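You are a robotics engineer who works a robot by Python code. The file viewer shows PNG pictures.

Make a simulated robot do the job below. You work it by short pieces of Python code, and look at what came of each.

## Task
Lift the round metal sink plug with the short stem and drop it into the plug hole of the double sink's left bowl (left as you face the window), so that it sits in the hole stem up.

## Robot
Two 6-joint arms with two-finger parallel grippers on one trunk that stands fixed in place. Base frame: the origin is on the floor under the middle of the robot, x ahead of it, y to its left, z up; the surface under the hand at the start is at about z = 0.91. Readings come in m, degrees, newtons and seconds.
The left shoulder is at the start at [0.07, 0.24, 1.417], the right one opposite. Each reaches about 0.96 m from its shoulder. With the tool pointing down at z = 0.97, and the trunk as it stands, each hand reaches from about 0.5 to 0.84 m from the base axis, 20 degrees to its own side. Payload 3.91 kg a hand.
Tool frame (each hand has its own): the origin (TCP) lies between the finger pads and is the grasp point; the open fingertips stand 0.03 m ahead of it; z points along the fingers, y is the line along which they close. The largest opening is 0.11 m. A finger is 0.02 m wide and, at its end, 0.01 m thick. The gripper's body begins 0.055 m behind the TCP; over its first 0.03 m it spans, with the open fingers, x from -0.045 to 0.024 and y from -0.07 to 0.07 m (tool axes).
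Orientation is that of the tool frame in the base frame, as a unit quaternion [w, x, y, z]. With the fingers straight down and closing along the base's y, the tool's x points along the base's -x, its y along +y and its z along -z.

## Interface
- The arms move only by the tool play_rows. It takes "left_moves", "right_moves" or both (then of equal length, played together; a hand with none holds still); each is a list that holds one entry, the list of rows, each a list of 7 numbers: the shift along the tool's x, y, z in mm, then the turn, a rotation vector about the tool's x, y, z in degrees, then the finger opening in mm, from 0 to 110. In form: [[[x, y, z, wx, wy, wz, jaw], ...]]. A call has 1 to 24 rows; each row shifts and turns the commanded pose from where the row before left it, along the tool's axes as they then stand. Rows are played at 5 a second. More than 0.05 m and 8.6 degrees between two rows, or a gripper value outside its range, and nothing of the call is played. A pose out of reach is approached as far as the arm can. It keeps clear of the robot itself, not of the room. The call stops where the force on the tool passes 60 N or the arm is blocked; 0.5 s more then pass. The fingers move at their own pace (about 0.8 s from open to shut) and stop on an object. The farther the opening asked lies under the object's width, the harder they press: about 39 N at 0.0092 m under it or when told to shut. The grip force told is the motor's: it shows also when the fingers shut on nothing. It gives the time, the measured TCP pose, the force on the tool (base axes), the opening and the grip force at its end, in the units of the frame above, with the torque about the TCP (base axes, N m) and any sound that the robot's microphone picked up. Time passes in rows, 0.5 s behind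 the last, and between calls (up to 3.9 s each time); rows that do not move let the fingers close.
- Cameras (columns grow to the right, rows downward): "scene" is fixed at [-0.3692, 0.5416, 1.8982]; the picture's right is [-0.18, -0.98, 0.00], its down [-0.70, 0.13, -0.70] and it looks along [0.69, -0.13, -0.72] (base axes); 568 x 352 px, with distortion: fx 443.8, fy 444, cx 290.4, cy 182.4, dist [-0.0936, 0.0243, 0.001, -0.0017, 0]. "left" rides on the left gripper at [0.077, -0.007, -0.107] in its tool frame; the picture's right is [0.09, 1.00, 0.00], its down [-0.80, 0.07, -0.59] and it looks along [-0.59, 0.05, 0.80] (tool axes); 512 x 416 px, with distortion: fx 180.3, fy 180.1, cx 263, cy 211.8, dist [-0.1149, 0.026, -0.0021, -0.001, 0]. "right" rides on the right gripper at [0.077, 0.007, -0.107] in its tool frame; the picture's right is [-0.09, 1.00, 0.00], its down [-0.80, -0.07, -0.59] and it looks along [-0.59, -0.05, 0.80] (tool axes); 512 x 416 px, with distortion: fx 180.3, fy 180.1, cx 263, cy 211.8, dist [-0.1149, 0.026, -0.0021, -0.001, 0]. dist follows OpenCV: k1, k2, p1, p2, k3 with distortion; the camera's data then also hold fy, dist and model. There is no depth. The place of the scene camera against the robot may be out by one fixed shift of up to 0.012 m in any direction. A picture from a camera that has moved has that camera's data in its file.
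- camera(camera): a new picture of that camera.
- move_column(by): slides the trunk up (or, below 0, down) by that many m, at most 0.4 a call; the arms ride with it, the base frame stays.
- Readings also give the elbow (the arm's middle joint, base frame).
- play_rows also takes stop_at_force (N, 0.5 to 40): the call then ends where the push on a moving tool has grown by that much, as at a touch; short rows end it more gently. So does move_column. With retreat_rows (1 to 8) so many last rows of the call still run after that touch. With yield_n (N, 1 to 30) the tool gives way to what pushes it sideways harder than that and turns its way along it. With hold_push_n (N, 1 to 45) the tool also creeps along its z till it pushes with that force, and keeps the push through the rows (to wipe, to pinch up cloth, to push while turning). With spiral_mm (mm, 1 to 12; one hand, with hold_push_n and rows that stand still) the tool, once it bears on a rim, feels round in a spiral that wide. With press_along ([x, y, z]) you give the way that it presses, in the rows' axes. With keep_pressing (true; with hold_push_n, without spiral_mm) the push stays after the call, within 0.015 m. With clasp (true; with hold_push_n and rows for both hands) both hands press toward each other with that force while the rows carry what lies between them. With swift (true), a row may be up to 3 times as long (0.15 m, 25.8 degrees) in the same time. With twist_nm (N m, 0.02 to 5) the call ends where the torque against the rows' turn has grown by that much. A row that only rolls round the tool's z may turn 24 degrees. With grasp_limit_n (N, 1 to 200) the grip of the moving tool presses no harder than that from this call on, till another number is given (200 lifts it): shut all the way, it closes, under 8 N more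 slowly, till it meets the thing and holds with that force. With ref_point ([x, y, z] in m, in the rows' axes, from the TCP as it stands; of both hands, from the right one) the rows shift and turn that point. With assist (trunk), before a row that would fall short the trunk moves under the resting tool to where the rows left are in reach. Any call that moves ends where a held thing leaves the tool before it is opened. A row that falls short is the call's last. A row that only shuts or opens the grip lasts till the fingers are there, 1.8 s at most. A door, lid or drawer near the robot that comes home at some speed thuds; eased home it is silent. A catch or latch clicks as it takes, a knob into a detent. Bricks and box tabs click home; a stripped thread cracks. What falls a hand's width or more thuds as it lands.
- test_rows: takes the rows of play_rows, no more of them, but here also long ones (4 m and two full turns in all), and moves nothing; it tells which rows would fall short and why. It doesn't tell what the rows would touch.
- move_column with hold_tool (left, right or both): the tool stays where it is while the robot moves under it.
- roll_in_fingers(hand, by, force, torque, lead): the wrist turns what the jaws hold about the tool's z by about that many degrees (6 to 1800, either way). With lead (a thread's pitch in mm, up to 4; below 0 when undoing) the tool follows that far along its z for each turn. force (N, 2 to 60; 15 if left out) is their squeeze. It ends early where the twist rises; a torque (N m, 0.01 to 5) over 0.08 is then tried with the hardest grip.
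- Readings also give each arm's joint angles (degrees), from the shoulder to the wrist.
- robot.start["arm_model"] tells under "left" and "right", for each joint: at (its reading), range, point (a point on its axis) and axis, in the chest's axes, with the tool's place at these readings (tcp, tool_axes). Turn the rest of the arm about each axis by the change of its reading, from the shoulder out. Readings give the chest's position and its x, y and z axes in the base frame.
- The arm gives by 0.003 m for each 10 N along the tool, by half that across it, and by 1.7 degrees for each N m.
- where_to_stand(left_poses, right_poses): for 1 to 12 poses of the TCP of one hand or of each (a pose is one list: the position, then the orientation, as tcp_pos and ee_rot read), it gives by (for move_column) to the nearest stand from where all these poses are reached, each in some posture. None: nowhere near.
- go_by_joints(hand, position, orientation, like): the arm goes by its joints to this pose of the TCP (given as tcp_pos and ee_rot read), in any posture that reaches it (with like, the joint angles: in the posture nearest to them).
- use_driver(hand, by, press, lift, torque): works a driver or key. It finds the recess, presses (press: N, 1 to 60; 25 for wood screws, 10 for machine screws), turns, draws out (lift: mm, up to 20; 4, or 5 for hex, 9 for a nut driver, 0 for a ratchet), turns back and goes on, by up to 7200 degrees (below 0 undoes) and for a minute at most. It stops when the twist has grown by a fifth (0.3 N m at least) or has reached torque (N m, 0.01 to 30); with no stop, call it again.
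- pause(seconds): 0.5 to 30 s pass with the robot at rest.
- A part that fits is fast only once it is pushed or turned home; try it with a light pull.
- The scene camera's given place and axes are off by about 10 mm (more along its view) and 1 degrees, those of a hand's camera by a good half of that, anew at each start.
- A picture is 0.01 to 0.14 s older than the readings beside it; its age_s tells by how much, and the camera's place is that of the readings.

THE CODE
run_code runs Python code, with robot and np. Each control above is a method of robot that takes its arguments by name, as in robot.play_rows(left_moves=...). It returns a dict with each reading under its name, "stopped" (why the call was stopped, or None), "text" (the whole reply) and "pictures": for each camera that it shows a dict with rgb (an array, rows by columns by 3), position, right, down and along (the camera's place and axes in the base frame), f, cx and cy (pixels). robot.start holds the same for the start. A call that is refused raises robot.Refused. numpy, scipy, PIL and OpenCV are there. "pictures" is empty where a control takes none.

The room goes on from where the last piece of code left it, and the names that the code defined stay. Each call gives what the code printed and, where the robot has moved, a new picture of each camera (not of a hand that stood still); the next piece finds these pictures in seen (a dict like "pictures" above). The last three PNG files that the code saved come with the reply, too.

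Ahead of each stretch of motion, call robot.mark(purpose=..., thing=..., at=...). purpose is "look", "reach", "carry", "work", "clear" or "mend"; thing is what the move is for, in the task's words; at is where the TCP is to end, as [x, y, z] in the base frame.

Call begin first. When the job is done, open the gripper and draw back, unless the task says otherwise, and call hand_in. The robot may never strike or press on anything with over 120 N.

Request:
begin()

```text
The code runs in /workdir/runs/start0.
t: 0.0
left_tcp_pos: [0.4009, 0.4221, 1.158]
left_ee_rot: [0.0, 0.001, 1.0, -0.001]
left_contact_force: [0.1, -0.7, 0.1]
left_ft_torque: [0.02, -0.02, -0.01]
left_width: 0.1103
left_grip_force: 0.1
left_joint angles: [-29.1, 119.1, 0.0, 127.3, 93.2, -49.7, 43.8]
left_elbow: [0.1847, 0.5991, 1.5814]
right_tcp_pos: [0.7242, -0.2393, 1.1025]
right_ee_rot: [0.001, -0.001, 1.0, 0.0]
right_contact_force: [-0.3, -0.5, 0.4]
right_ft_torque: [0.0, -0.01, -0.02]
right_width: 0.1099
right_grip_force: 0.1
right_joint angles: [47.9, 0.0, 0.0, 67.8, 0.0, -115.6, 0.0]
right_elbow: [0.3869, -0.2373, 1.1568]
trunk travel left (down, up): [-0.912, 0.028]
chest position: [0.0043, 0.0013, 1.417]
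chest axes: [[1.0, 0.0, -0.0031], [0.0, 1.0, -0.0012], [0.0031, 0.0012, 1.0]]
at 0 s; pictures: scene, right, left
```

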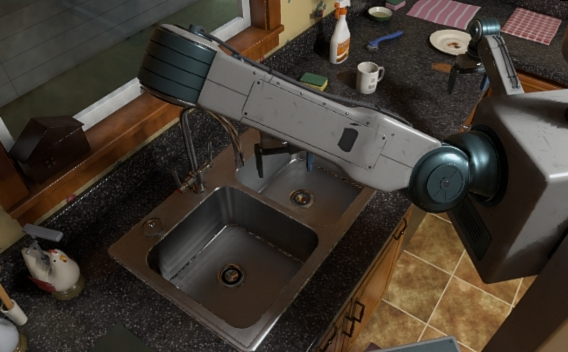

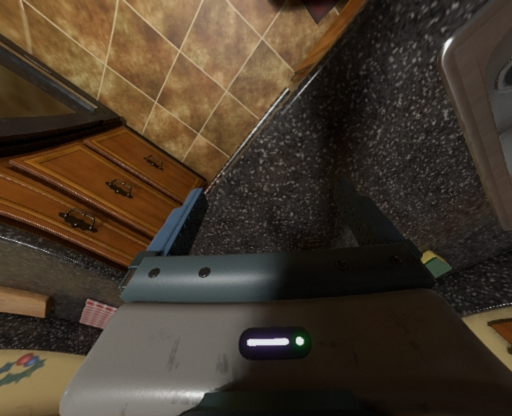

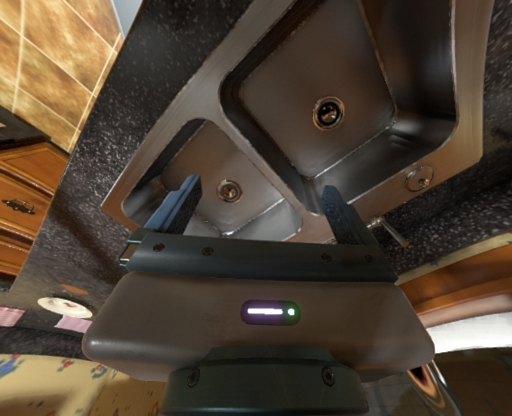

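```python
import numpy as np, cv2
from PIL import Image
s=robot.start
print(s.keys())
for k,v in s['pictures'].items():
    print(k,{a:(b if a!='rgb' else b.shape) for a,b in v.items()})
print(s['arm_model'])
def crop(p,box,sc,name,gain=1.0):
    im=Image.fromarray(np.clip(255*(p['rgb']/255.)**(1/gain),0,255).astype(np.uint8)).crop(box)
    im=im.resize((im.width*sc,im.height*sc),Image.BICUBIC); im.save(name)
P=s['pictures']
crop(P['scene'],(90,100,390,352),4,'a.png',1.5)
crop(P['left'],(280,70,480,270),5,'b.png',1.5)
crop(P['scene'],(130,205,180,250),16,'c.png',1.5)
```

```text
dict_keys(['stopped', 'text', 't', 'left_tcp_pos', 'left_ee_rot', 'left_contact_force', 'left_ft_torque', 'left_width', 'left_grip_force', 'left_joint angles', 'left_elbow', 'right_tcp_pos', 'right_ee_rot', 'right_contact_force', 'right_ft_torque', 'right_width', 'right_grip_force', 'right_joint angles', 'right_elbow', 'trunk travel left (down, up)', 'chest position', 'chest axes', 'pictures', 'arm_model'])
scene {'position': array([-0.3692,  0.5416,  1.8982]), 'right': array([-0.1836, -0.983 ,  0.    ]), 'down': array([-0.7039,  0.1315, -0.698 ]), 'along': array([ 0.6861, -0.1281, -0.7161]), 'f': 443.8, 'cx': 290.4, 'cy': 182.4, 'fy': 444.0, 'dist': array([-0.0936,  0.0243,  0.001 , -0.0017,  0.    ]), 'model': 'radial', 'age_s': 0.116, 'rgb': (352, 568, 3)}
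right {'position': array([ 0.6453, -0.2331,  1.2084]), 'right': array([ 0.0891,  0.9961, -0.0012]), 'down': array([ 0.8013, -0.071 ,  0.5941]), 'along': array([ 0.5915, -0.0539, -0.8044]), 'f': 180.3, 'cx': 263.0, 'cy': 211.8, 'fy': 180.1, 'dist': array([-0.1149,  0.026 , -0.0021, -0.001 ,  0.    ]), 'model': 'radial', 'age_s': 0.037, 'rgb': (416, 512, 3)}
left {'position': array([0.3246, 0.4146, 1.264 ]), 'right': array([-0.0857,  0.9963, -0.005 ]), 'down': array([0.8019, 0.0719, 0.5931]), 'along': array([ 0.5913,  0.0469, -0.8051]), 'f': 180.3, 'cx': 263.0, 'cy': 211.8, 'fy': 180.1, 'dist': array([-0.1149,  0.026 , -0.0021, -0.001 ,  0.    ]), 'model': 'radial', 'age_s': 0.039, 'rgb': (416, 512, 3)}
{'left': {'at': [-29.06, 119.07, 0.0, 127.35, 93.17, -49.72, 43.76], 'range': [[-66.0, 170.0], [-23.0, 147.0], [0.0, 0.0], [2.0, 144.0], [-164.0, 164.0], [-115.0, 115.0], [-172.0, 172.0]], 'point': [[0.0656, 0.1641, 0.0011], [0.0656, 0.2383, 0.0012], [0.0944, 0.3457, 0.0536], [0.1793, 0.5964, 0.1664], [0.2574, 0.5493, 0.0933], [0.393, 0.4197, -0.064], [0.3933, 0.4197, -0.119]], 'axis': [[0.0, -1.0, -0.0012], [0.8757, 0.0006, -0.4829], [0.0, 0.0, 0.0], [-0.4221, 0.4867, -0.7648], [-0.5538, 0.5295, 0.6426], [-0.6933, -0.7207, -0.0037], [-0.0063, 0.0009, 1.0]], 'slides': [False, False, False, False, False, False, False], 'tcp': [0.3942, 0.4195, -0.254], 'tool_axes': [[-1.0, 0.0023, -0.0063], [0.0023, 1.0, -0.0009], [0.0063, -0.0009, -1.0]]}, 'right': {'at': [47.88, 0.03, 0.0, 67.84, 0.04, -115.58, 0.03], 'range': [[-66.0, 170.0], [-23.0, 147.0], [0.0, 0.0], [2.0, 144.0], [-164.0, 164.0], [-115.0, 115.0], [-172.0, 172.0]], 'point': [[0.0656, -0.1675, 0.0007], [0.0656, -0.2417, 0.0006], [0.1571, -0.2417, -0.0816], [0.3839, -0.2416, -0.2585], [0.4963, -0.2417, -0.2262], [0.7165,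 -0.2419, -0.1193], [0.7168, -0.2418, -0.1743]], 'axis': [[0.0, -1.0, -0.0012], [-0.6684, 0.0009, -0.7438], [0.0, 0.0, 0.0], [-0.0004, -1.0, -0.0009], [0.8996, -0.0007, 0.4368], [-0.0001, -1.0, -0.0015], [0.0056, 0.0015, -1.0]], 'slides': [False, False, False, False, False, False, False], 'tcp': [0.7175, -0.2416, -0.3093], 'tool_axes': [[-1.0, 0.0006, -0.0056], [0.0006, 1.0, 0.0015], [0.0056, 0.0015, -1.0]]}}
at 0 s; pictures: a.png, b.png, c.png
```

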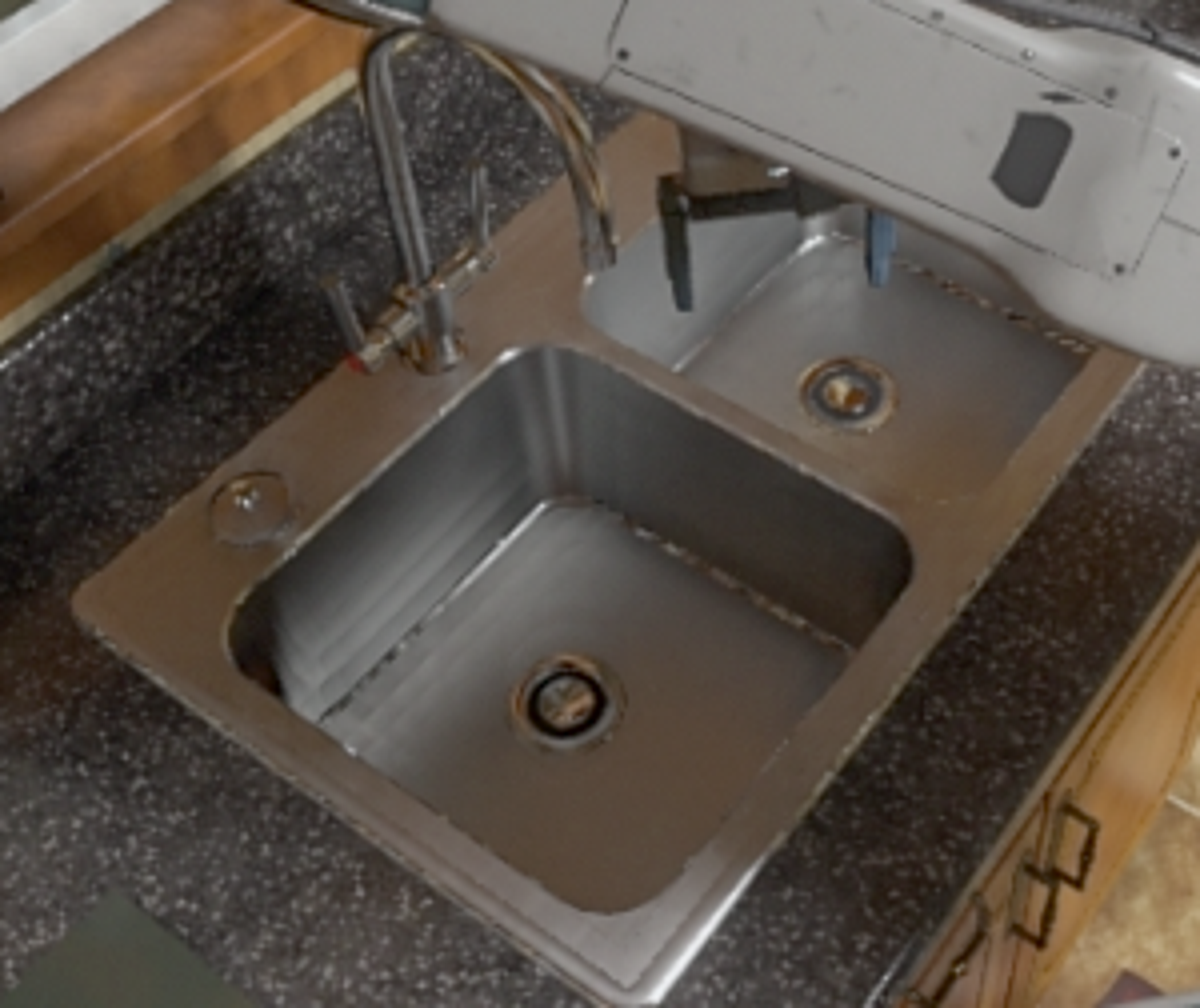

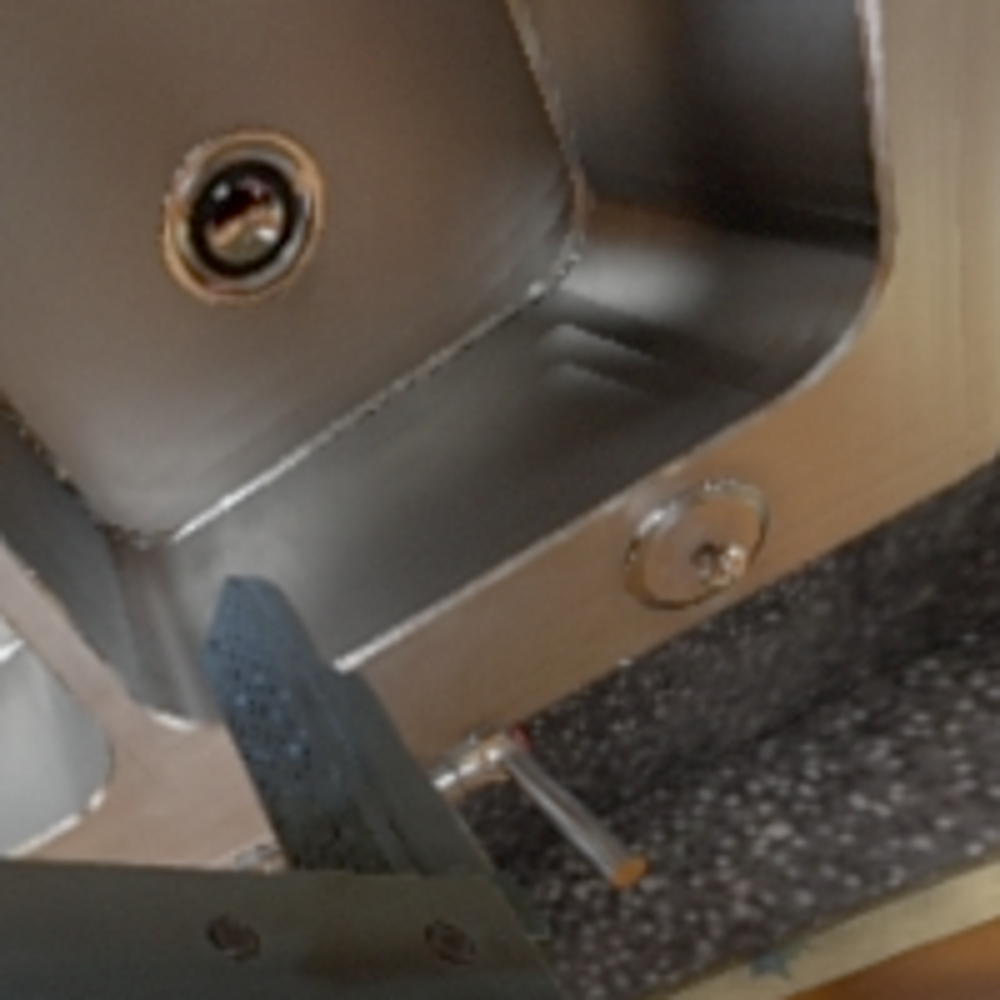

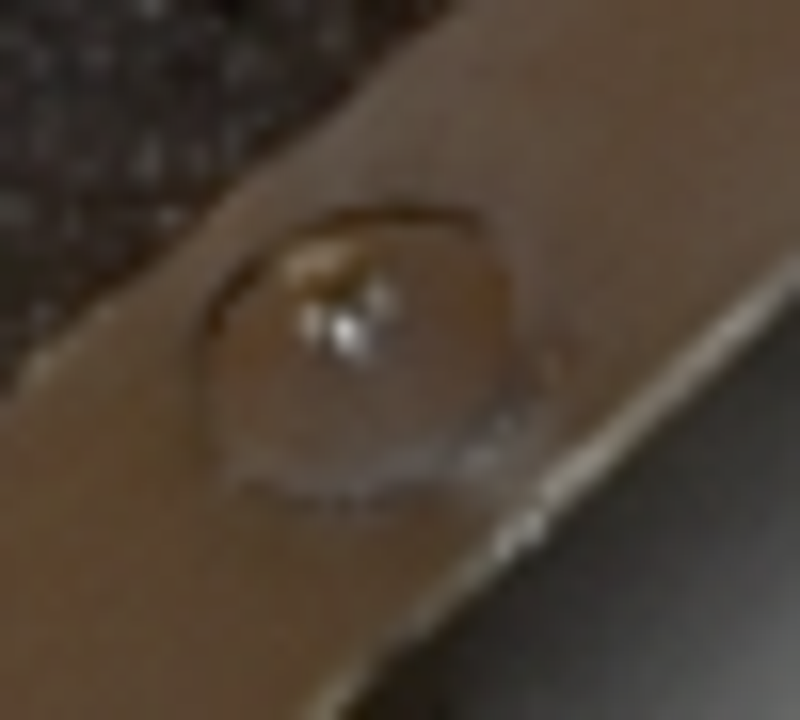

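```python
from scipy.spatial.transform import Rotation as Rot
def K(p): return np.array([[p['f'],0,p['cx']],[0,p['fy'],p['cy']],[0,0,1]])
def axes(p): return np.array([p['right'],p['down'],p['along']]).T
def ray(p,u,v):
    x=cv2.undistortPointsIter(np.array([[[u,v]]],float),K(p),np.array(p['dist']),None,None,(3,100,1e-9))[0,0]
    d=axes(p)@np.array([x[0],x[1],1]); return np.array(p['position']),d/np.linalg.norm(d)
def proj(p,X):
    X=np.atleast_2d(X); Xc=(X-p['position'])@axes(p)
    return cv2.projectPoints(Xc,np.zeros(3),np.zeros(3),K(p),np.array(p['dist']))[0][:,0]
def onz(p,u,v,z):
    o,d=ray(p,u,v); return o+d*(z-o[2])/d[2]
def tri(rs):
    A=np.zeros((3,3));b=np.zeros(3)
    for o,d in rs:
        M=np.eye(3)-np.outer(d,d);A+=M;b+=M@o
    X=np.linalg.solve(A,b)
    return X.round(4),[round(float(np.linalg.norm(np.cross(X-o,d))),4) for o,d in rs]
S=P['scene'];L=P['left']
def sa(x,y): return (90+x/4-.5,100+y/4-.5)
def lb(x,y): return (280+x/5-.5,70+y/5-.5)
print('plug',tri([ray(S,152,226.4),ray(L,*lb(697,543))]))
print('drain',tri([ray(S,*sa(567,702)),ray(L,*lb(243,217))]))
print('drainR',tri([ray(S,*sa(847,394)),ray(L,229,190)]))
print('red',tri([ray(S,*sa(355,362)),ray(L,*lb(520,738))]))
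print('lever',tri([ray(S,*sa(328,281)),ray(L,*lb(628,870))]))
for n,q in dict(cornerBL=(75,600),cornerFL=(650,1010),bowlBL=(225,630),bowlBR=(540,345),bowlFR=(915,555),bowlFL=(610,915),tap=(435,360),plug=(250,510)).items():
    print(n,onz(S,*sa(*q),0.915).round(3))
print('left on z',onz(L,*lb(697,543),0.92))
crop(S,(0,0,568,352),2,'a.png',1.5)
crop(L,(0,0,512,416),2,'b.png',1.5)
crop(L,(395,155,445,200),16,'c.png',1.3)
```

```text
plug (array([0.4577, 0.7785, 0.9241]), [0.0067, 0.0067])
drain (array([0.3672, 0.5811, 0.7693]), [0.0013, 0.0013])
drainR (array([0.5753, 0.335 , 0.8332]), [0.0055, 0.0055])
red (array([0.5361, 0.6962, 0.9747]), [0.0065, 0.0065])
lever (array([0.5412, 0.702 , 1.0501]), [0.0071, 0.0071])
cornerBL [0.413 0.902 0.915]
cornerFL [0.059 0.55  0.915]
bowlBL [0.37  0.798 0.915]
bowlBR [0.596 0.568 0.915]
bowlFR [0.347 0.33  0.915]
bowlFL [0.121 0.566 0.915]
tap [0.595 0.648 0.915]
plug [0.471 0.784 0.915]
left on z [0.45322137 0.77555828 0.92      ]
at 0 s; pictures: a.png, b.png, c.png
```

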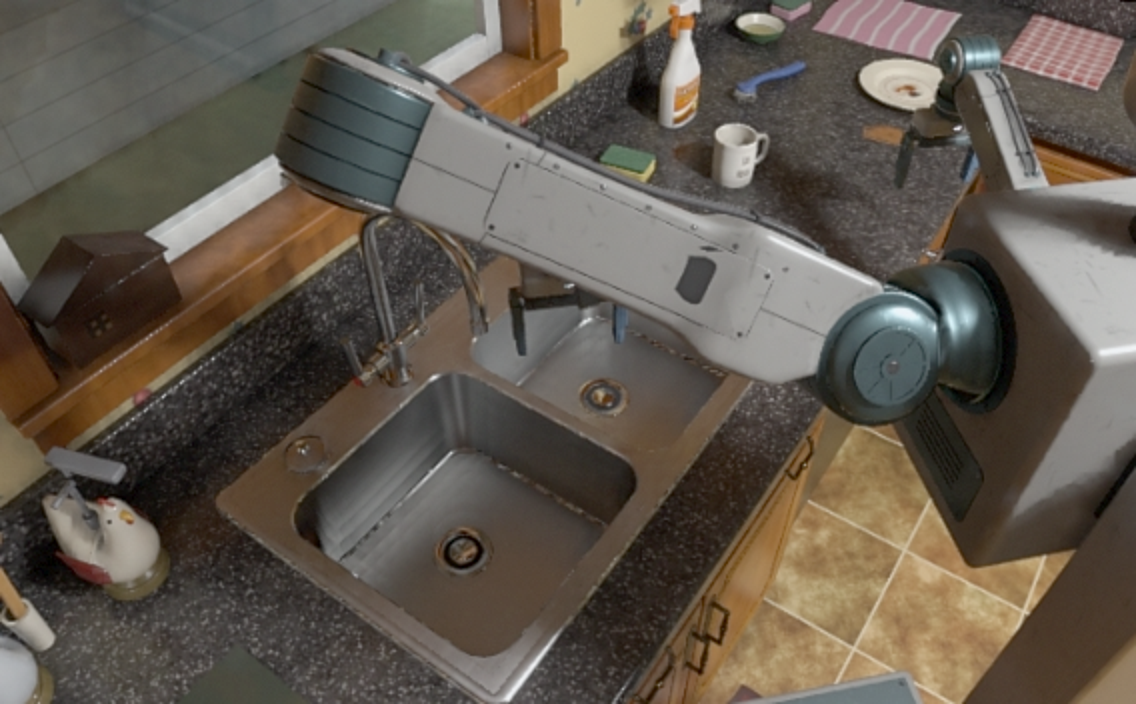

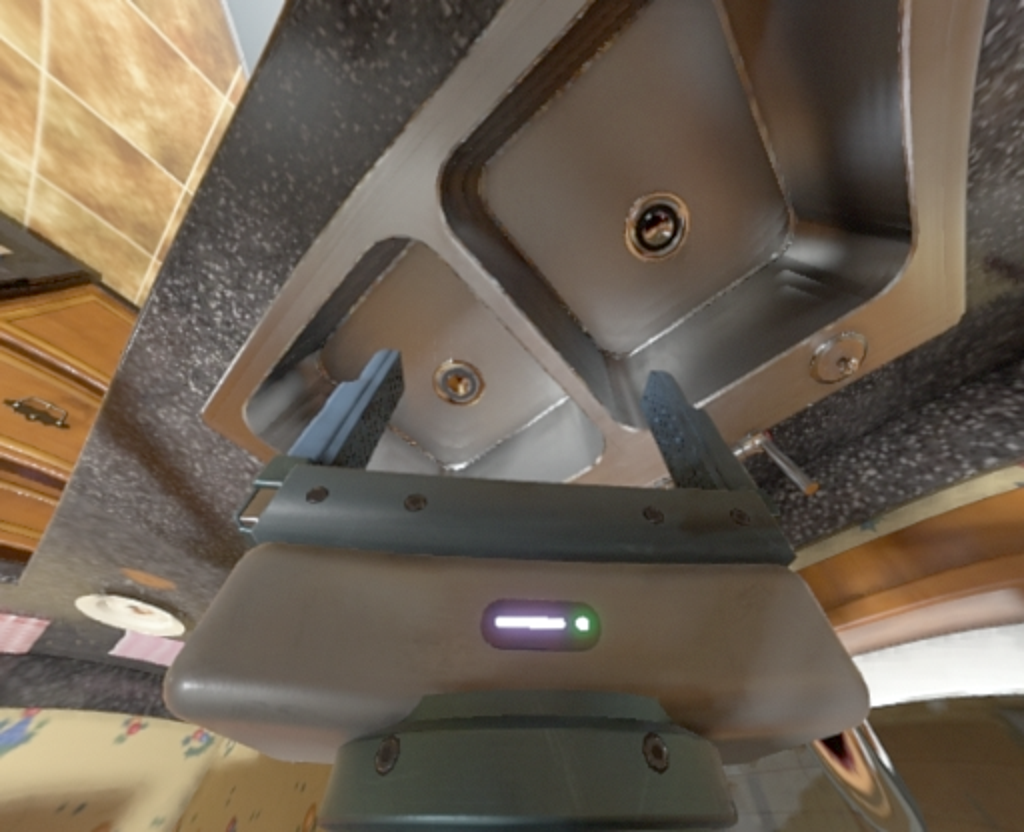

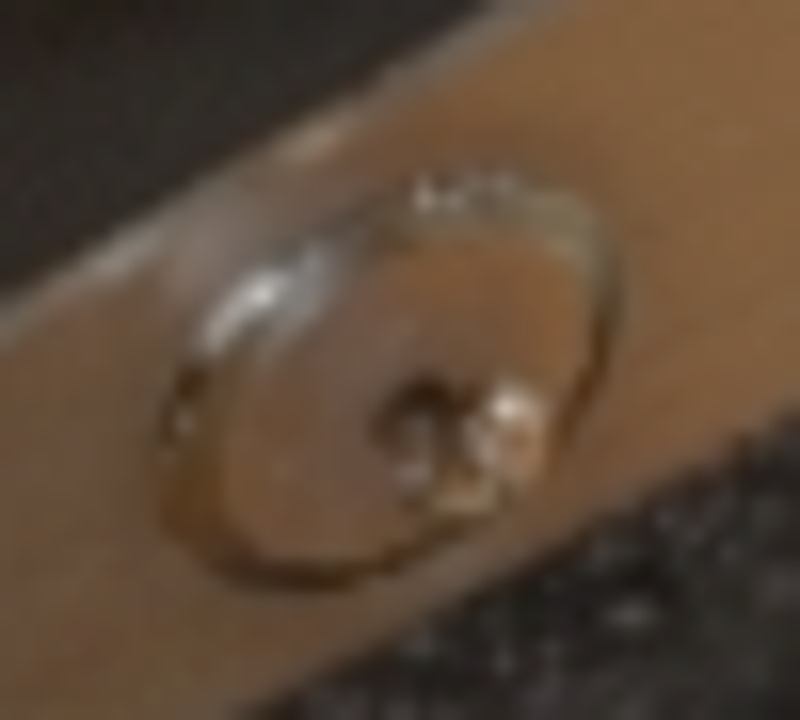

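```python
base=np.array([0.583,0.643])
arc=[(435,350),(410,250),(380,130),(378,70),(410,35),(470,45),(540,95),(580,160),(600,262)]
o2,d2=ray(L,425,385)
for ang in [200,210,225,240,250]:
    dirv=np.array([np.cos(np.radians(ang)),np.sin(np.radians(ang))]); n=np.array([-dirv[1],dirv[0],0])
    pts=[]
    for q in arc:
        o,d=ray(S,*sa(*q)); t=(np.r_[base,0]-o)@n/(d@n); pts.append(o+t*d)
    pts=np.array(pts)
    print(ang); print(np.c_[pts.round(3),proj(L,pts).round(0)])
# wall: counter/backsplash and sill
n=np.array([.7071,.7071,0])
for z in (1.0,1.05,1.1,1.15):
    print(z,'splash top',onz(S,*sa(180,210),z)@n, onz(L,*lb(850,925),z)@n,'sill',onz(S,120,143,z)@n)
print('plug',np.array([.455,.777,0])@n)
crop(L,(380,340,480,416),8,'a.png',1.5)
crop(L,(110,150,410,300),4,'b.png',1.7)
```

```text
200
[[ 5.91000e-01  6.46000e-01  9.29000e-01  3.47000e+02  2.25000e+02]
 [ 6.01000e-01  6.50000e-01  1.02400e+00  3.62000e+02  2.57000e+02]
 [ 6.13000e-01  6.54000e-01  1.12700e+00  3.84000e+02  3.06000e+02]
 [ 5.86000e-01  6.44000e-01  1.19700e+00  4.12000e+02  3.46000e+02]
 [ 4.99000e-01  6.13000e-01  1.28300e+00  7.09000e+02  6.15000e+02]
 [ 3.95000e-01  5.75000e-01  1.34600e+00 -7.18001e+05 -5.48601e+05]
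 [ 3.06000e-01  5.42000e-01  1.37700e+00  5.20000e+01  1.10000e+02]
 [ 2.67000e-01  5.28000e-01  1.36800e+00  9.20000e+01  1.78000e+02]
 [ 2.57000e-01  5.24000e-01  1.31200e+00  1.50000e+01  2.50000e+02]]
210
[[5.8800e-01 6.4600e-01 9.3300e-01 3.4800e+02 2.2400e+02]
 [5.9300e-01 6.4900e-01 1.0320e+00 3.6500e+02 2.5700e+02]
 [5.9900e-01 6.5200e-01 1.1380e+00 3.9000e+02 3.0800e+02]
 [5.8500e-01 6.4400e-01 1.1980e+00 4.1300e+02 3.4600e+02]
 [5.3500e-01 6.1600e-01 1.2580e+00 4.7500e+02 4.2000e+02]
 [4.7000e-01 5.7800e-01 1.2920e+00 9.9200e+02 9.1500e+02]
 [4.0900e-01 5.4200e-01 1.2980e+00 1.6963e+04 1.3696e+04]
 [3.7900e-01 5.2500e-01 1.2740e+00 4.1940e+03 2.3510e+03]
 [3.7200e-01 5.2100e-01 1.2040e+00 4.6200e+02 2.3000e+02]]
225
[[  0.585   0.645   0.935 348.    224.   ]
 [  0.588   0.648   1.036 367.    257.   ]
 [  0.591   0.651   1.144 394.    310.   ]
 [  0.584   0.644   1.199 413.    347.   ]
 [  0.557   0.617   1.242 436.    390.   ]
 [  0.52    0.58    1.256 443.    411.   ]
 [  0.482   0.542   1.242 414.    374.   ]
 [  0.464   0.524   1.204 380.    313.   ]
 [  0.459   0.519   1.122 345.    239.   ]]
240
[[  0.584   0.645   0.936 349.    224.   ]
 [  0.586   0.648   1.038 367.    257.   ]
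 [  0.588   0.651   1.147 396.    310.   ]
 [  0.583   0.644   1.199 414.    347.   ]
 [  0.569   0.618   1.234 422.    380.   ]
 [  0.547   0.581   1.237 405.    380.   ]
 [  0.525   0.542   1.209 369.    343.   ]
 [  0.513   0.523   1.162 342.    296.   ]
 [  0.51    0.517   1.074 321.    241.   ]]
250
[[  0.584   0.645   0.937 349.    224.   ]
 [  0.585   0.648   1.039 368.    257.   ]
 [  0.586   0.651   1.148 397.    311.   ]
 [  0.583   0.644   1.199 414.    347.   ]
 [  0.574   0.619   1.23  417.    376.   ]
 [  0.561   0.582   1.227 393.    370.   ]
 [  0.546   0.542   1.192 355.    334.   ]
 [  0.539   0.522   1.141 330.    291.   ]
 [  0.537   0.516   1.049 312.    241.   ]]
1.0 splash top 1.0842334424374782 1.0802328743948741 sill 1.1555734885711482
1.05 splash top 1.0306635580889212 0.9746373148503903 sill 1.0980323257693694
1.1 splash top 0.9770936737403642 0.8690417553059064 sill 1.040491162967591
1.15 splash top 0.9235237893918073 0.7634461957614231 sill 0.9829500001658127
plug 0.8711471999999999
at 0 s; pictures: a.png, b.png
```

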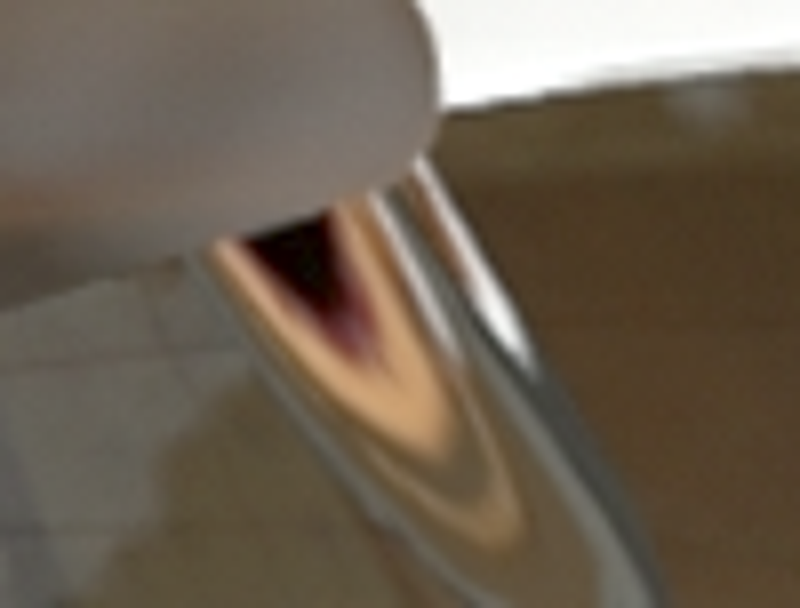

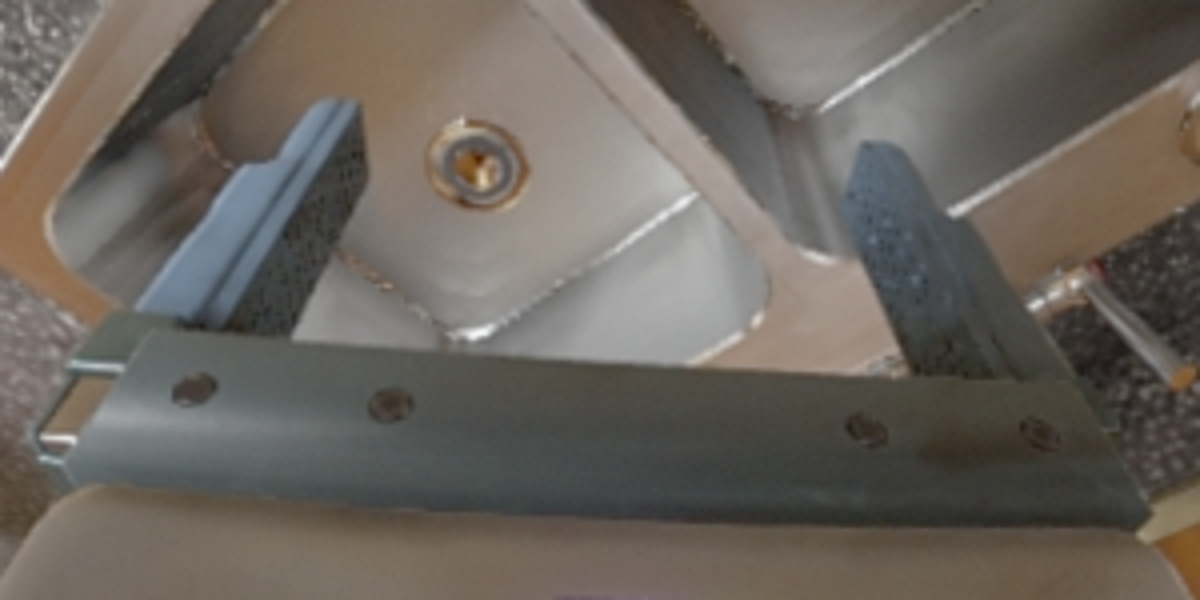

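```python
from scipy.optimize import least_squares
def q2R(q): return Rot.from_quat([q[1],q[2],q[3],q[0]])
def R2q(R): q=R.as_quat(); return [q[3],q[0],q[1],q[2]]
Rdown=Rot.from_matrix(np.diag([-1.,1,-1]))
def yawR(a): return Rot.from_euler('z',a,degrees=True)*Rdown
def mkrows(p0,R0,poses):
    rows=[];p=np.array(p0);R=R0
    for p1,R1,j in poses:
        rows.append([*map(float,R.inv().apply(np.array(p1)-p)*1000),*map(float,(R.inv()*R1).as_rotvec(degrees=True)),float(j)]);p=np.array(p1);R=R1
    return rows
def bez(C,t):
    C=[np.array(c,float) for c in C]
    while len(C)>1: C=[a*(1-t)+b*t for a,b in zip(C[:-1],C[1:])]
    return C[0]
def ease(t): return 0.5-0.5*np.cos(np.pi*t)
M=s['arm_model']['left']
def fk(q,chest):
    R=np.eye(3);t=np.zeros(3);pts=[]
    for i in range(7):
        p=np.array(M['point'][i]);a=np.array(M['axis'][i]);pts.append(R@p+t)
        if i==2: continue
        Ri=Rot.from_rotvec(a/np.linalg.norm(a)*np.radians(q[i]-M['at'][i])).as_matrix()
        t=R@(p-Ri@p)+t;R=R@Ri
    return R@M['tcp']+t+chest,R@np.array(M['tool_axes']).T,np.array(pts)+chest
def ik(p,R,q0,chest):
    def f(q):
        a,b,_=fk(q,chest);return np.r_[(a-p)*10,Rot.from_matrix(b@R.as_matrix().T).as_rotvec(),q[2]]
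    r=least_squares(f,q0);return r.x,r.cost
p0=np.array(s['left_tcp_pos']);R0=q2R(s['left_ee_rot'])
hover=np.array([0.452,0.774,1.025])
C=[p0,[0.27,0.49,1.15],[0.31,0.72,1.09],hover]
N=16
poses=[(bez(C,ease(i/N)),yawR(-45*ease(min(1,i/N*1.2))),110-70*min(1,i/N*1.5)) for i in range(1,N+1)]
rows=mkrows(p0,R0,poses)
print(np.round(rows,1))
spout=np.array([[.459,.519,1.122],[.46,.52,1.16],[.464,.524,1.204],[.482,.542,1.242],[.52,.58,1.256],[.557,.617,1.242],[.584,.644,1.2],[.585,.645,1.15],[.585,.645,1.1],[.541,.702,1.05]])
q=np.array(s['left_joint angles']);ch=np.array(s['chest position'])
for p,R,j in poses+[(np.array([.455,.777,.955]),yawR(-45),0),(np.array([.367,.581,1.0]),yawR(-45),0),(np.array([.367,.581,.9]),yawR(-45),0),(np.array([.367,.581,.80]),yawR(-45),0)]:
    q,c=ik(p,R,q,ch)
    loc=R.inv().apply(spout-p); lo=np.array([-.045,-.08,-.2]);hi=np.array([.04,.08,-.055])
    cl=np.linalg.norm(loc-np.clip(loc,lo,hi),axis=1).min()
    print(p.round(3),q.round(0),round(c,5),'elbow',fk(q,ch)[2][3].round(2),'clear',round(cl,3))
print(robot.test_rows(left_moves=[rows])['text'])
```

```text
[[ 3.700e+00  2.000e+00  2.000e-01 -1.000e-01  0.000e+00  5.000e-01
   1.034e+02]
 [ 1.060e+01  6.300e+00  9.000e-01  0.000e+00  0.000e+00  1.800e+00
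   9.690e+01]
 [ 1.580e+01  1.130e+01  2.000e+00  0.000e+00  0.000e+00  2.900e+00
   9.030e+01]
 [ 1.890e+01  1.710e+01  3.600e+00  0.000e+00  0.000e+00  3.900e+00
   8.380e+01]
 [ 2.000e+01  2.350e+01  5.800e+00  0.000e+00  0.000e+00  4.600e+00
   7.720e+01]
 [ 1.940e+01  2.990e+01  8.400e+00  0.000e+00  0.000e+00  5.100e+00
   7.060e+01]
 [ 1.770e+01  3.560e+01  1.100e+01  0.000e+00  0.000e+00  5.300e+00
   6.410e+01]
 [ 1.500e+01  3.980e+01  1.330e+01  0.000e+00  0.000e+00  5.200e+00
   5.750e+01]
 [ 1.150e+01  4.180e+01  1.490e+01  0.000e+00  0.000e+00  4.800e+00
   5.090e+01]
 [ 7.400e+00  4.130e+01  1.560e+01  0.000e+00  0.000e+00  4.200e+00
   4.440e+01]
 [ 3.000e+00  3.840e+01  1.530e+01  0.000e+00  0.000e+00  3.300e+00
   4.000e+01]
 [-1.100e+00  3.360e+01  1.400e+01  0.000e+00  0.000e+00  2.200e+00
   4.000e+01]
 [-4.200e+00  2.730e+01  1.180e+01  0.000e+00  0.000e+00  1.000e+00
   4.000e+01]
 [-5.400e+00  1.990e+01  8.900e+00  0.000e+00  0.000e+00  1.000e-01
   4.000e+01]
 [-4.500e+00  1.200e+01  5.500e+00  0.000e+00  0.000e+00  0.000e+00
   4.000e+01]
 [-1.700e+00  4.000e+00  1.900e+00  0.000e+00  0.000e+00  0.000e+00
   4.000e+01]]
[0.397 0.424 1.158] [-30. 118.  -0. 127.  93. -50.  43.] 0.0 elbow [0.18 0.6  1.58] clear 0.031
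[0.387 0.431 1.157] [-26. 111.   0. 128.  89. -57.  41.] 0.0 elbow [0.15 0.62 1.54] clear 0.034
[0.371 0.443 1.155] [-14.  90.  -0. 129.  81. -80.  34.] 0.00017 elbow [0.09 0.65 1.41] clear 0.041
[0.354 0.461 1.151] [-15.  90.   0. 128.  81. -85.  29.] 0.00842 elbow [0.09 0.65 1.41] clear 0.053
[0.338 0.488 1.145] [-16.  90.  -0. 125.  81. -90.  22.] 0.03156 elbow [0.09 0.65 1.41] clear 0.068
[0.327 0.521 1.137] [-18.  90.  -0. 120.  82. -93.  12.] 0.06625 elbow [0.09 0.65 1.41] clear 0.084
[0.321 0.561 1.126] [-20.  90.   0. 113.  83. -94.  -0.] 0.09788 elbow [0.09 0.65 1.41] clear 0.1
[0.324 0.603 1.113] [-22.  90.  -0. 104.  86. -92. -15.] 0.10624 elbow [0.09 0.65 1.41] clear 0.115
[0.335 0.645 1.098] [-23.  90.  -0.  94.  90. -87. -30.] 0.08343 elbow [0.09 0.65 1.41] clear 0.129
[0.352 0.684 1.082] [-25.  90.   0.  86.  93. -80. -43.] 0.04394 elbow [0.09 0.65 1.41] clear 0.137
[0.373 0.716 1.067] [-27.  90.  -0.  81.  95. -71. -51.] 0.01114 elbow [0.09 0.65 1.41] clear 0.117
[0.396 0.74  1.053] [-22.  85.   0.  78.  90. -68. -56.] 0.0 elbow [0.08 0.65 1.38] clear 0.103
[0.418 0.757 1.041] [ -2.  71.  -0.  71.  73. -82. -63.] 0.0 elbow [0.09 0.63 1.28] clear 0.093
[0.436 0.767 1.032] [  7.  65.  -0.  65.  65. -87. -68.] 0.0 elbow [0.11 0.61 1.25] clear 0.084
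[0.448 0.772 1.027] [ 12.  62.  -0.  61.  60. -88. -70.] 0.0 elbow [0.13 0.6  1.24] clear 0.077
[0.452 0.774 1.025] [ 14.  61.   0.  60.  59. -89. -71.] 0.0 elbow [0.14 0.6  1.23] clear 0.075
[0.455 0.777 0.955] [ 18.  55.   0.  50.  52. -83. -77.] 0.0 elbow [0.16 0.57 1.2 ] clear 0.069
[0.367 0.581 1.   ] [-34.  86.  -0. 104.  77. -58. -29.] 0.0 elbow [0.07 0.65 1.38] clear 0.064
[0.367 0.581 0.9  ] [-17.  56.   0.  93.  56. -75. -42.] 0.0 elbow [0.02 0.58 1.2 ] clear 0.068
[0.367 0.581 0.8  ] [-10.  43.  -0.  78.  45. -71. -53.] 0.0 elbow [0.04 0.52 1.12] clear 0.138
left hand would fall short: row 3, 4, 5, 6, 7, 8, 9, 10, 11, 12, 13 (row 3: the arm can't take that pose from this posture; short by 0.005 m and 1.0 degrees; another posture of the arm reaches the last pose; with assist the robot looks for a place from which the rows are in reach)
at 0 s; pictures: scene
```

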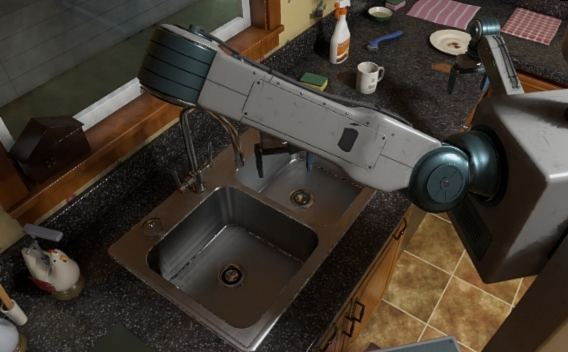

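```python
np.set_printoptions(suppress=True,linewidth=160)
sp=np.vstack([np.linspace(a,b,6) for a,b in zip(spout[:-2],spout[1:-1])]+[spout[-1:]])
def clear(p,Rm):
    loc=(sp-p)@Rm; lo=np.array([-.045,-.08,-.13]);hi=np.array([.04,.08,-.055])
    c1=np.linalg.norm(loc-np.clip(loc,lo,hi),axis=1).min()
    lo=np.array([-.045,-.05,-.24]);hi=np.array([.045,.05,-.13])
    c2=np.linalg.norm(loc-np.clip(loc,lo,hi),axis=1).min()
    lo=np.array([-.012,-.07,-.055]);hi=np.array([.012,.07,.03])
    return round(min(c1,c2,np.linalg.norm(loc-np.clip(loc,lo,hi),axis=1).min()),3)
q0=np.array(s['left_joint angles'])
for A,yw in [([.33,.50,.98],-30),([.34,.54,.98],-35),([.34,.58,.97],-45),([.33,.46,1.0],-25)]:
    qa,c=ik(np.array(A),yawR(yw),np.array([-20,65,0,105,60,-70,-20.]),ch)
    print(A,qa.round(1),round(c,6))
    for t in np.linspace(0,1,9):
        p,Rm,pts=fk(q0+(qa-q0)*t,ch);print('  ',p.round(3),'tilt',np.degrees(np.arccos(-Rm[2,2])).round(1),clear(p,Rm),pts[3].round(2))
```

```text
[0.33, 0.5, 0.98] [-32.2  74.3  -0.  116.   61.9 -67.9  -2.9] 0.0
code5:16: RuntimeWarning: invalid value encountered in arccos
  p,Rm,pts=fk(q0+(qa-q0)*t,ch);print('  ',p.round(3),'tilt',np.degrees(np.arccos(-Rm[2,2])).round(1),clear(p,Rm),pts[3].round(2))
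   [0.399 0.421 1.163] tilt nan 0.034 [0.18 0.6  1.58]
   [0.397 0.435 1.145] tilt 1.1 0.02 [0.17 0.62 1.55]
   [0.394 0.449 1.126] tilt 1.7 0.013 [0.15 0.63 1.52]
   [0.389 0.462 1.104] tilt 2.1 0.014 [0.13 0.64 1.48]
   [0.381 0.473 1.082] tilt 2.2 0.019 [0.11 0.65 1.45]
   [0.372 0.483 1.058] tilt 2.1 0.027 [0.09 0.65 1.42]
   [0.36  0.491 1.033] tilt 1.7 0.037 [0.07 0.65 1.38]
   [0.346 0.497 1.007] tilt 0.9 0.048 [0.05 0.64 1.35]
   [0.33 0.5  0.98] tilt nan 0.058 [0.03 0.63 1.31]
[0.34, 0.54, 0.98] [-35.9  81.6  -0.  110.4  68.7 -59.6 -11.5] 0.0
   [0.399 0.421 1.163] tilt nan 0.034 [0.18 0.6  1.58]
   [0.401 0.437 1.145] tilt 1.3 0.016 [0.17 0.61 1.56]
   [0.402 0.453 1.126] tilt 2.0 0.005 [0.16 0.63 1.53]
   [0.399 0.47  1.105] tilt 2.4 0.004 [0.14 0.64 1.5 ]
   [0.394 0.486 1.083] tilt 2.6 0.01 [0.13 0.64 1.47]
   [0.385 0.501 1.059] tilt 2.4 0.019 [0.11 0.65 1.44]
   [0.373 0.516 1.034] tilt 1.9 0.033 [0.09 0.65 1.41]
   [0.358 0.529 1.007] tilt 1.1 0.049 [0.07 0.65 1.39]
   [0.34 0.54 0.98] tilt nan 0.065 [0.05 0.65 1.36]
[0.34, 0.58, 0.97] [-41.9  87.7   0.  104.3  75.6 -50.4 -26.4] 0.0
   [0.399 0.421 1.163] tilt nan 0.034 [0.18 0.6  1.58]
   [0.405 0.439 1.144] tilt 1.4 0.011 [0.18 0.61 1.56]
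   [0.407 0.458 1.123] tilt 2.2 0.0 [0.17 0.62 1.53]
   [0.407 0.478 1.1  ] tilt 2.7 0.0 [0.15 0.63 1.51]
   [0.402 0.498 1.076] tilt 2.8 0.002 [0.14 0.64 1.48]
   [0.393 0.519 1.051] tilt 2.6 0.016 [0.13 0.64 1.46]
   [0.38  0.54  1.025] tilt 2.1 0.036 [0.11 0.65 1.44]
   [0.362 0.561 0.998] tilt 1.2 0.059 [0.09 0.65 1.41]
   [0.34 0.58 0.97] tilt nan 0.082 [0.07 0.65 1.39]
[0.33, 0.46, 1.0] [-27.3  69.   -0.  122.   58.4 -77.4   5.5] 0.0
   [0.399 0.421 1.163] tilt nan 0.034 [0.18 0.6  1.58]
   [0.393 0.433 1.146] tilt 0.7 0.025 [0.16 0.62 1.55]
   [0.386 0.444 1.128] tilt 1.1 0.022 [0.14 0.63 1.51]
   [0.379 0.452 1.109] tilt 1.4 0.023 [0.12 0.64 1.47]
   [0.371 0.459 1.088] tilt 1.5 0.027 [0.1  0.65 1.43]
   [0.362 0.463 1.067] tilt 1.4 0.033 [0.08 0.65 1.4 ]
   [0.352 0.465 1.045] tilt 1.1 0.039 [0.06 0.65 1.36]
   [0.341 0.464 1.023] tilt 0.6 0.047 [0.04 0.64 1.32]
   [0.33 0.46 1.  ] tilt nan 0.055 [0.02 0.62 1.28]
at 0 s; pictures: none, as the robot has not moved
```

```python
hover=np.array([0.452,0.774,1.015])
qh,c=ik(hover,yawR(-45),np.array([14,61,0,60,59,-89,-71.]),ch)
def jpath(qa,qb,n=17):
    o=[fk(qa+(qb-qa)*t,ch) for t in np.linspace(0,1,n)]
    Pp=np.array([a[0] for a in o]);return Pp,np.array([clear(a[0],a[1]) for a in o])
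print('option1')
for x in (.27,.29,.31,.33):
  for y in (.42,.45,.48):
    for z in (.98,1.01):
      for yw in (-30,-45):
        qa,c=ik(np.array([x,y,z]),yawR(yw),np.array([-20,65,0,115,60,-70,-10.]),ch)
        if c>1e-8: continue
        Pp,cl=jpath(q0,qa);print(x,y,z,yw,qa.round(0),cl[::2])
print('option2')
for x in (.31,.33,.35):
  for y in (.46,.5,.54,.58):
    for z in (.98,1.0,1.03):
        qa,c=ik(np.array([x,y,z]),yawR(-40),np.array([-45,110,0,115,100,-40,-10.]),ch)
        if c>1e-8 or qa[0]<-64: continue
        Pp,cl=jpath(qa,qh);print(x,y,z,qa.round(0),cl[::2],Pp[:,2].min().round(3),Pp[:,2].max().round(3))
```

```text
option1
0.27 0.42 0.98 -30 [-38.  67.   0. 130.  50. -74.   8.] [0.034 0.033 0.037 0.045 0.056 0.07  0.086 0.103 0.122]
0.27 0.42 0.98 -45 [-38.  67.  -0. 130.  50. -74.  -7.] [0.034 0.032 0.035 0.042 0.054 0.068 0.085 0.104 0.126]
0.29 0.42 0.98 -30 [-31.  61.  -0. 128.  50. -81.   3.] [0.034 0.03  0.032 0.038 0.047 0.058 0.072 0.087 0.105]
0.29 0.42 0.98 -45 [-31.  61.   0. 128.  50. -81. -12.] [0.034 0.029 0.03  0.035 0.044 0.056 0.071 0.089 0.11 ]
0.29 0.42 1.01 -30 [-34.  72.   0. 131.  55. -75.  10.] [0.034 0.033 0.037 0.043 0.053 0.063 0.075 0.089 0.104]
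0.29 0.42 1.01 -45 [-34.  72.   0. 131.  55. -75.  -5.] [0.034 0.033 0.035 0.041 0.051 0.062 0.076 0.092 0.11 ]
0.29 0.45 0.98 -30 [-38.  73.  -0. 125.  55. -68.   6.] [0.034 0.029 0.028 0.032 0.04  0.05  0.063 0.077 0.094]
0.29 0.45 0.98 -45 [-38.  73.   0. 125.  55. -68.  -9.] [0.034 0.028 0.026 0.029 0.036 0.046 0.059 0.074 0.093]
0.31 0.42 0.98 -30 [-26.  56.  -0. 126.  49. -86.  -1.] [0.034 0.028 0.028 0.031 0.038 0.046 0.058 0.071 0.088]
0.31 0.42 0.98 -45 [-26.  56.   0. 126.  49. -86. -16.] [0.034 0.027 0.025 0.027 0.034 0.044 0.058 0.075 0.096]
0.31 0.42 1.01 -30 [-27.  64.  -0. 129.  54. -84.   5.] [0.034 0.031 0.032 0.036 0.043 0.051 0.061 0.074 0.087]
0.31 0.42 1.01 -45 [-27.  64.  -0. 129.  54. -84. -10.] [0.034 0.03  0.03  0.033 0.041 0.05  0.063 0.078 0.095]
0.31 0.45 0.98 -30 [-30.  66.   0. 123.  54. -77.   1.] [0.034 0.026 0.024 0.026 0.032 0.039 0.049 0.061 0.074]
0.31 0.45 0.98 -45 [-30.  66.  -0. 123.  54. -77. -14.] [0.034 0.025 0.021 0.021 0.026 0.034 0.045 0.059 0.076]
0.31 0.45 1.01 -30 [-36.  80.   0. 126.  60. -67.   9.] [0.034 0.029 0.028 0.03  0.035 0.042 0.051 0.062 0.073]
0.31 0.45 1.01 -45 [-36.  80.   0. 126.  60. -67.  -6.] [0.034 0.028 0.027 0.028 0.033 0.04  0.049 0.061 0.075]
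0.31 0.48 0.98 -30 [-37.  77.  -0. 120.  60. -65.   3.] [0.034 0.024 0.02  0.021 0.026 0.035 0.045 0.057 0.071]
0.31 0.48 0.98 -45 [-37.  77.   0. 120.  60. -65. -12.] [0.034 0.023 0.017 0.015 0.018 0.025 0.035 0.048 0.063]
0.33 0.42 0.98 -30 [-21.  52.  -0. 123.  48. -91.  -4.] [0.034 0.025 0.023 0.025 0.029 0.035 0.044 0.056 0.073]
0.33 0.42 0.98 -45 [-21.  52.  -0. 123.  48. -91. -19.] [0.034 0.024 0.02  0.02  0.024 0.031 0.045 0.062 0.082]
0.33 0.42 1.01 -30 [-21.  58.   0. 127.  53. -90.   0.] [0.034 0.028 0.028 0.029 0.033 0.039 0.047 0.058 0.072]
0.33 0.42 1.01 -45 [-21.  58.   0. 127.  53. -90. -15.] [0.034 0.027 0.025 0.026 0.03  0.038 0.05  0.065 0.081]
0.33 0.45 0.98 -30 [-24.  60.  -0. 121.  53. -83.  -3.] [0.034 0.023 0.02  0.021 0.025 0.03  0.036 0.044 0.056]
0.33 0.45 0.98 -45 [-24.  60.  -0. 121.  53. -83. -18.] [0.034 0.022 0.016 0.014 0.016 0.021 0.031 0.044 0.061]
0.33 0.45 1.01 -30 [-26.  69.   0. 124.  58. -79.   2.] [0.034 0.026 0.024 0.024 0.027 0.031 0.037 0.045 0.055]
0.33 0.45 1.01 -45 [-26.  69.  -0. 124.  58. -79. -13.] [0.034 0.026 0.021 0.02  0.022 0.027 0.035 0.046 0.06 ]
0.33 0.48 0.98 -30 [-29.  68.  -0. 118.  58. -74.  -3.] [0.034 0.021 0.016 0.017 0.022 0.028 0.036 0.043 0.052]
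0.33 0.48 0.98 -45 [-29.  68.   0. 118.  58. -74. -18.] [0.034 0.02  0.012 0.009 0.012 0.016 0.022 0.031 0.045]
0.33 0.48 1.01 -30 [-36.  84.  -0. 121.  65. -63.   5.] [0.034 0.025 0.02  0.018 0.02  0.026 0.033 0.041 0.051]
0.33 0.48 1.01 -45 [-36.  84.   0. 121.  65. -63. -10.] [0.034 0.024 0.018 0.014 0.014 0.017 0.023 0.032 0.043]
option2
0.31 0.46 0.98 [-60. 111.   0. 122.  57. -34.  22.] [0.07  0.032 0.046 0.064 0.087 0.107 0.111 0.101 0.072] 0.98 1.073
0.31 0.46 1.0 [-51. 101.  -0. 124.  61. -45.  11.] [0.068 0.033 0.045 0.061 0.08  0.09  0.093 0.088 0.072] 1.0 1.058
0.33 0.46 0.98 [-62. 117.   0. 120.  59. -29.  25.] [0.052 0.019 0.037 0.061 0.088 0.114 0.12  0.107 0.072] 0.98 1.092
0.33 0.46 1.0 [-56. 111.   0. 122.  64. -36.  17.] [0.051 0.02  0.037 0.054 0.084 0.108 0.109 0.099 0.072] 1.0 1.083
0.33 0.46 1.03 [-40.  94.  -0. 125.  67. -56.   3.] [0.051 0.02  0.033 0.05  0.06  0.081 0.081 0.079 0.072] 1.015 1.06
0.33 0.5 0.98 [-56. 106.  -0. 116.  68. -36.   6.] [0.047 0.048 0.063 0.074 0.093 0.103 0.106 0.096 0.072] 0.98 1.06
0.35 0.46 0.98 [-63. 122.  -0. 118.  62. -26.  26.] [0.037 0.006 0.029 0.058 0.091 0.12  0.127 0.112 0.072] 0.98 1.107
0.35 0.46 1.0 [-58. 118.   0. 120.  67. -31.  19.] [0.035 0.007 0.029 0.054 0.088 0.116 0.119 0.106 0.072] 1.0 1.101
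0.35 0.46 1.03 [-49. 109.   0. 122.  71. -41.  10.] [0.035 0.007 0.027 0.048 0.075 0.102 0.106 0.095 0.072] 1.015 1.094
0.35 0.5 0.98 [-59. 113.   0. 114.  72. -30.   8.] [0.029 0.035 0.055 0.072 0.105 0.116 0.117 0.104 0.072] 0.98 1.078
0.35 0.5 1.0 [-52. 107.   0. 116.  73. -38.   2.] [0.027 0.036 0.054 0.063 0.094 0.105 0.106 0.096 0.072] 1.0 1.071
0.35 0.54 0.98 [-54. 104.  -0. 109.  78. -36.  -7.] [0.052 0.063 0.071 0.081 0.097 0.106 0.107 0.096 0.072] 0.98 1.055
0.35 0.58 0.98 [-45.  94.  -0. 104.  80. -46. -20.] [0.078 0.087 0.067 0.073 0.086 0.093 0.094 0.087 0.072] 0.98 1.032
at 0 s; pictures: none, as the robot has not moved
```

```python
B=np.array([0.335,0.53,0.975])
C=[p0,[0.35,0.405,1.09],[0.315,0.44,0.975],B]
N=11
poses=[(bez(C,ease(i/N)),yawR(-35*ease(i/N)),110-70*min(1,i/N*1.3)) for i in range(1,N+1)]
rows=mkrows(p0,R0,poses)
q=q0.copy()
off=p0-fk(q0,ch)[0]
for p,R,j in poses:
    q,c=ik(p-off,R,q,ch);print(p.round(3),q.round(0),round(c,6),clear(p,R.as_matrix()))
print(np.linalg.norm(np.array(rows)[:,:3],axis=1).round(0))
Pp,cl=jpath(q,qh);print(np.c_[Pp.round(3),cl])
print(robot.test_rows(left_moves=[rows])['text'])
```

```text
[0.398 0.421 1.154] [-30. 119.  -0. 128.  93. -49.  44.] 0.0 0.031
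[0.389 0.419 1.141] [-31. 118.  -0. 129.  89. -49.  44.] 0.0 0.037
[0.376 0.418 1.119] [-34. 115.   0. 130.  84. -49.  44.] 0.0 0.043
[0.361 0.421 1.09 ] [-39. 113.   0. 130.  77. -48.  43.] 0.0 0.049
[0.347 0.429 1.057] [-44. 110.   0. 129.  71. -46.  40.] 0.0 0.053
[0.337 0.444 1.026] [-49. 109.  -0. 126.  67. -43.  35.] 0.0 0.055
[0.331 0.465 1.   ] [-52. 107.   0. 122.  65. -40.  27.] 0.0 0.054
[0.329 0.488 0.984] [-53. 104.  -0. 119.  66. -39.  18.] 0.0 0.055
[0.331 0.51  0.977] [-52. 101.  -0. 115.  69. -40.   8.] 0.0 0.06
[0.334 0.525 0.975] [-50.  98.   0. 113.  71. -42.   1.] 0.0 0.064
[0.335 0.53  0.975] [-49.  97.   0. 112.  72. -44.  -2.] 0.0 0.064
[ 5. 16. 25. 33. 37. 37. 33. 28. 23. 15.  6.]
[[0.333 0.529 0.98  0.065]
 [0.354 0.56  0.987 0.064]
 [0.372 0.59  0.996 0.067]
 [0.386 0.619 1.005 0.071]
 [0.398 0.646 1.013 0.076]
 [0.407 0.672 1.021 0.07 ]
 [0.414 0.696 1.028 0.071]
 [0.419 0.717 1.034 0.077]
 [0.422 0.735 1.037 0.083]
 [0.424 0.751 1.039 0.087]
 [0.426 0.764 1.04  0.091]
 [0.428 0.774 1.038 0.093]
 [0.431 0.78  1.035 0.094]
 [0.434 0.784 1.031 0.092]
 [0.438 0.784 1.026 0.088]
 [0.444 0.78  1.02  0.081]
 [0.452 0.774 1.015 0.072]]
every row is in reach
at 0 s; pictures: scene
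```

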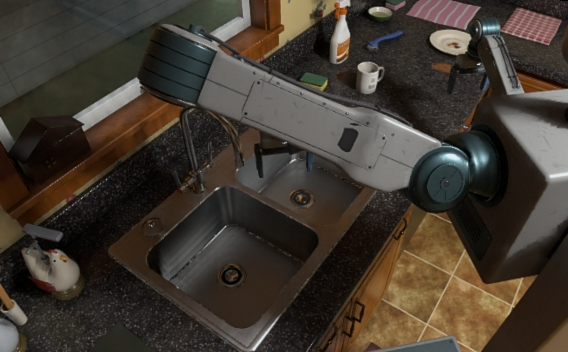

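```python
robot.mark(purpose="reach",thing="round metal sink plug",at=B.tolist())
r1=robot.play_rows(left_moves=[rows]);print(r1['text'])
```

```text
t: 2.9
left_tcp_pos: [0.3354, 0.531, 0.9729]
left_ee_rot: [-0.001, 0.302, 0.953, 0.0]
left_contact_force: [-0.3, -1.0, -0.4]
left_ft_torque: [-0.02, 0.01, 0.02]
left_width: 0.0405
left_grip_force: 0.0
left_joint angles: [-50.9, 99.0, 0.0, 112.2, 71.8, -40.9, -0.2]
left_elbow: [0.134, 0.6443, 1.4442]
right_tcp_pos: [0.7244, -0.2392, 1.1022]
right_ee_rot: [0.0, -0.001, 1.0, 0.0]
right_contact_force: [-0.1, -0.1, 0.8]
right_ft_torque: [0.01, 0.01, 0.0]
right_width: 0.1099
right_grip_force: 0.0
right_joint angles: [47.9, 0.0, 0.0, 67.6, 0.0, -115.5, 0.0]
right_elbow: [0.3869, -0.2373, 1.1568]
left joints allow a turn about the tool's z of: [170.0, -180.0]
trunk travel left (down, up): [-0.912, 0.028]
chest position: [0.0041, 0.0017, 1.417]
chest axes: [[1.0, 0.0, -0.003], [0.0, 1.0, -0.0015], [0.003, 0.0015, 1.0]]
at 3 s; pictures: scene, left
```

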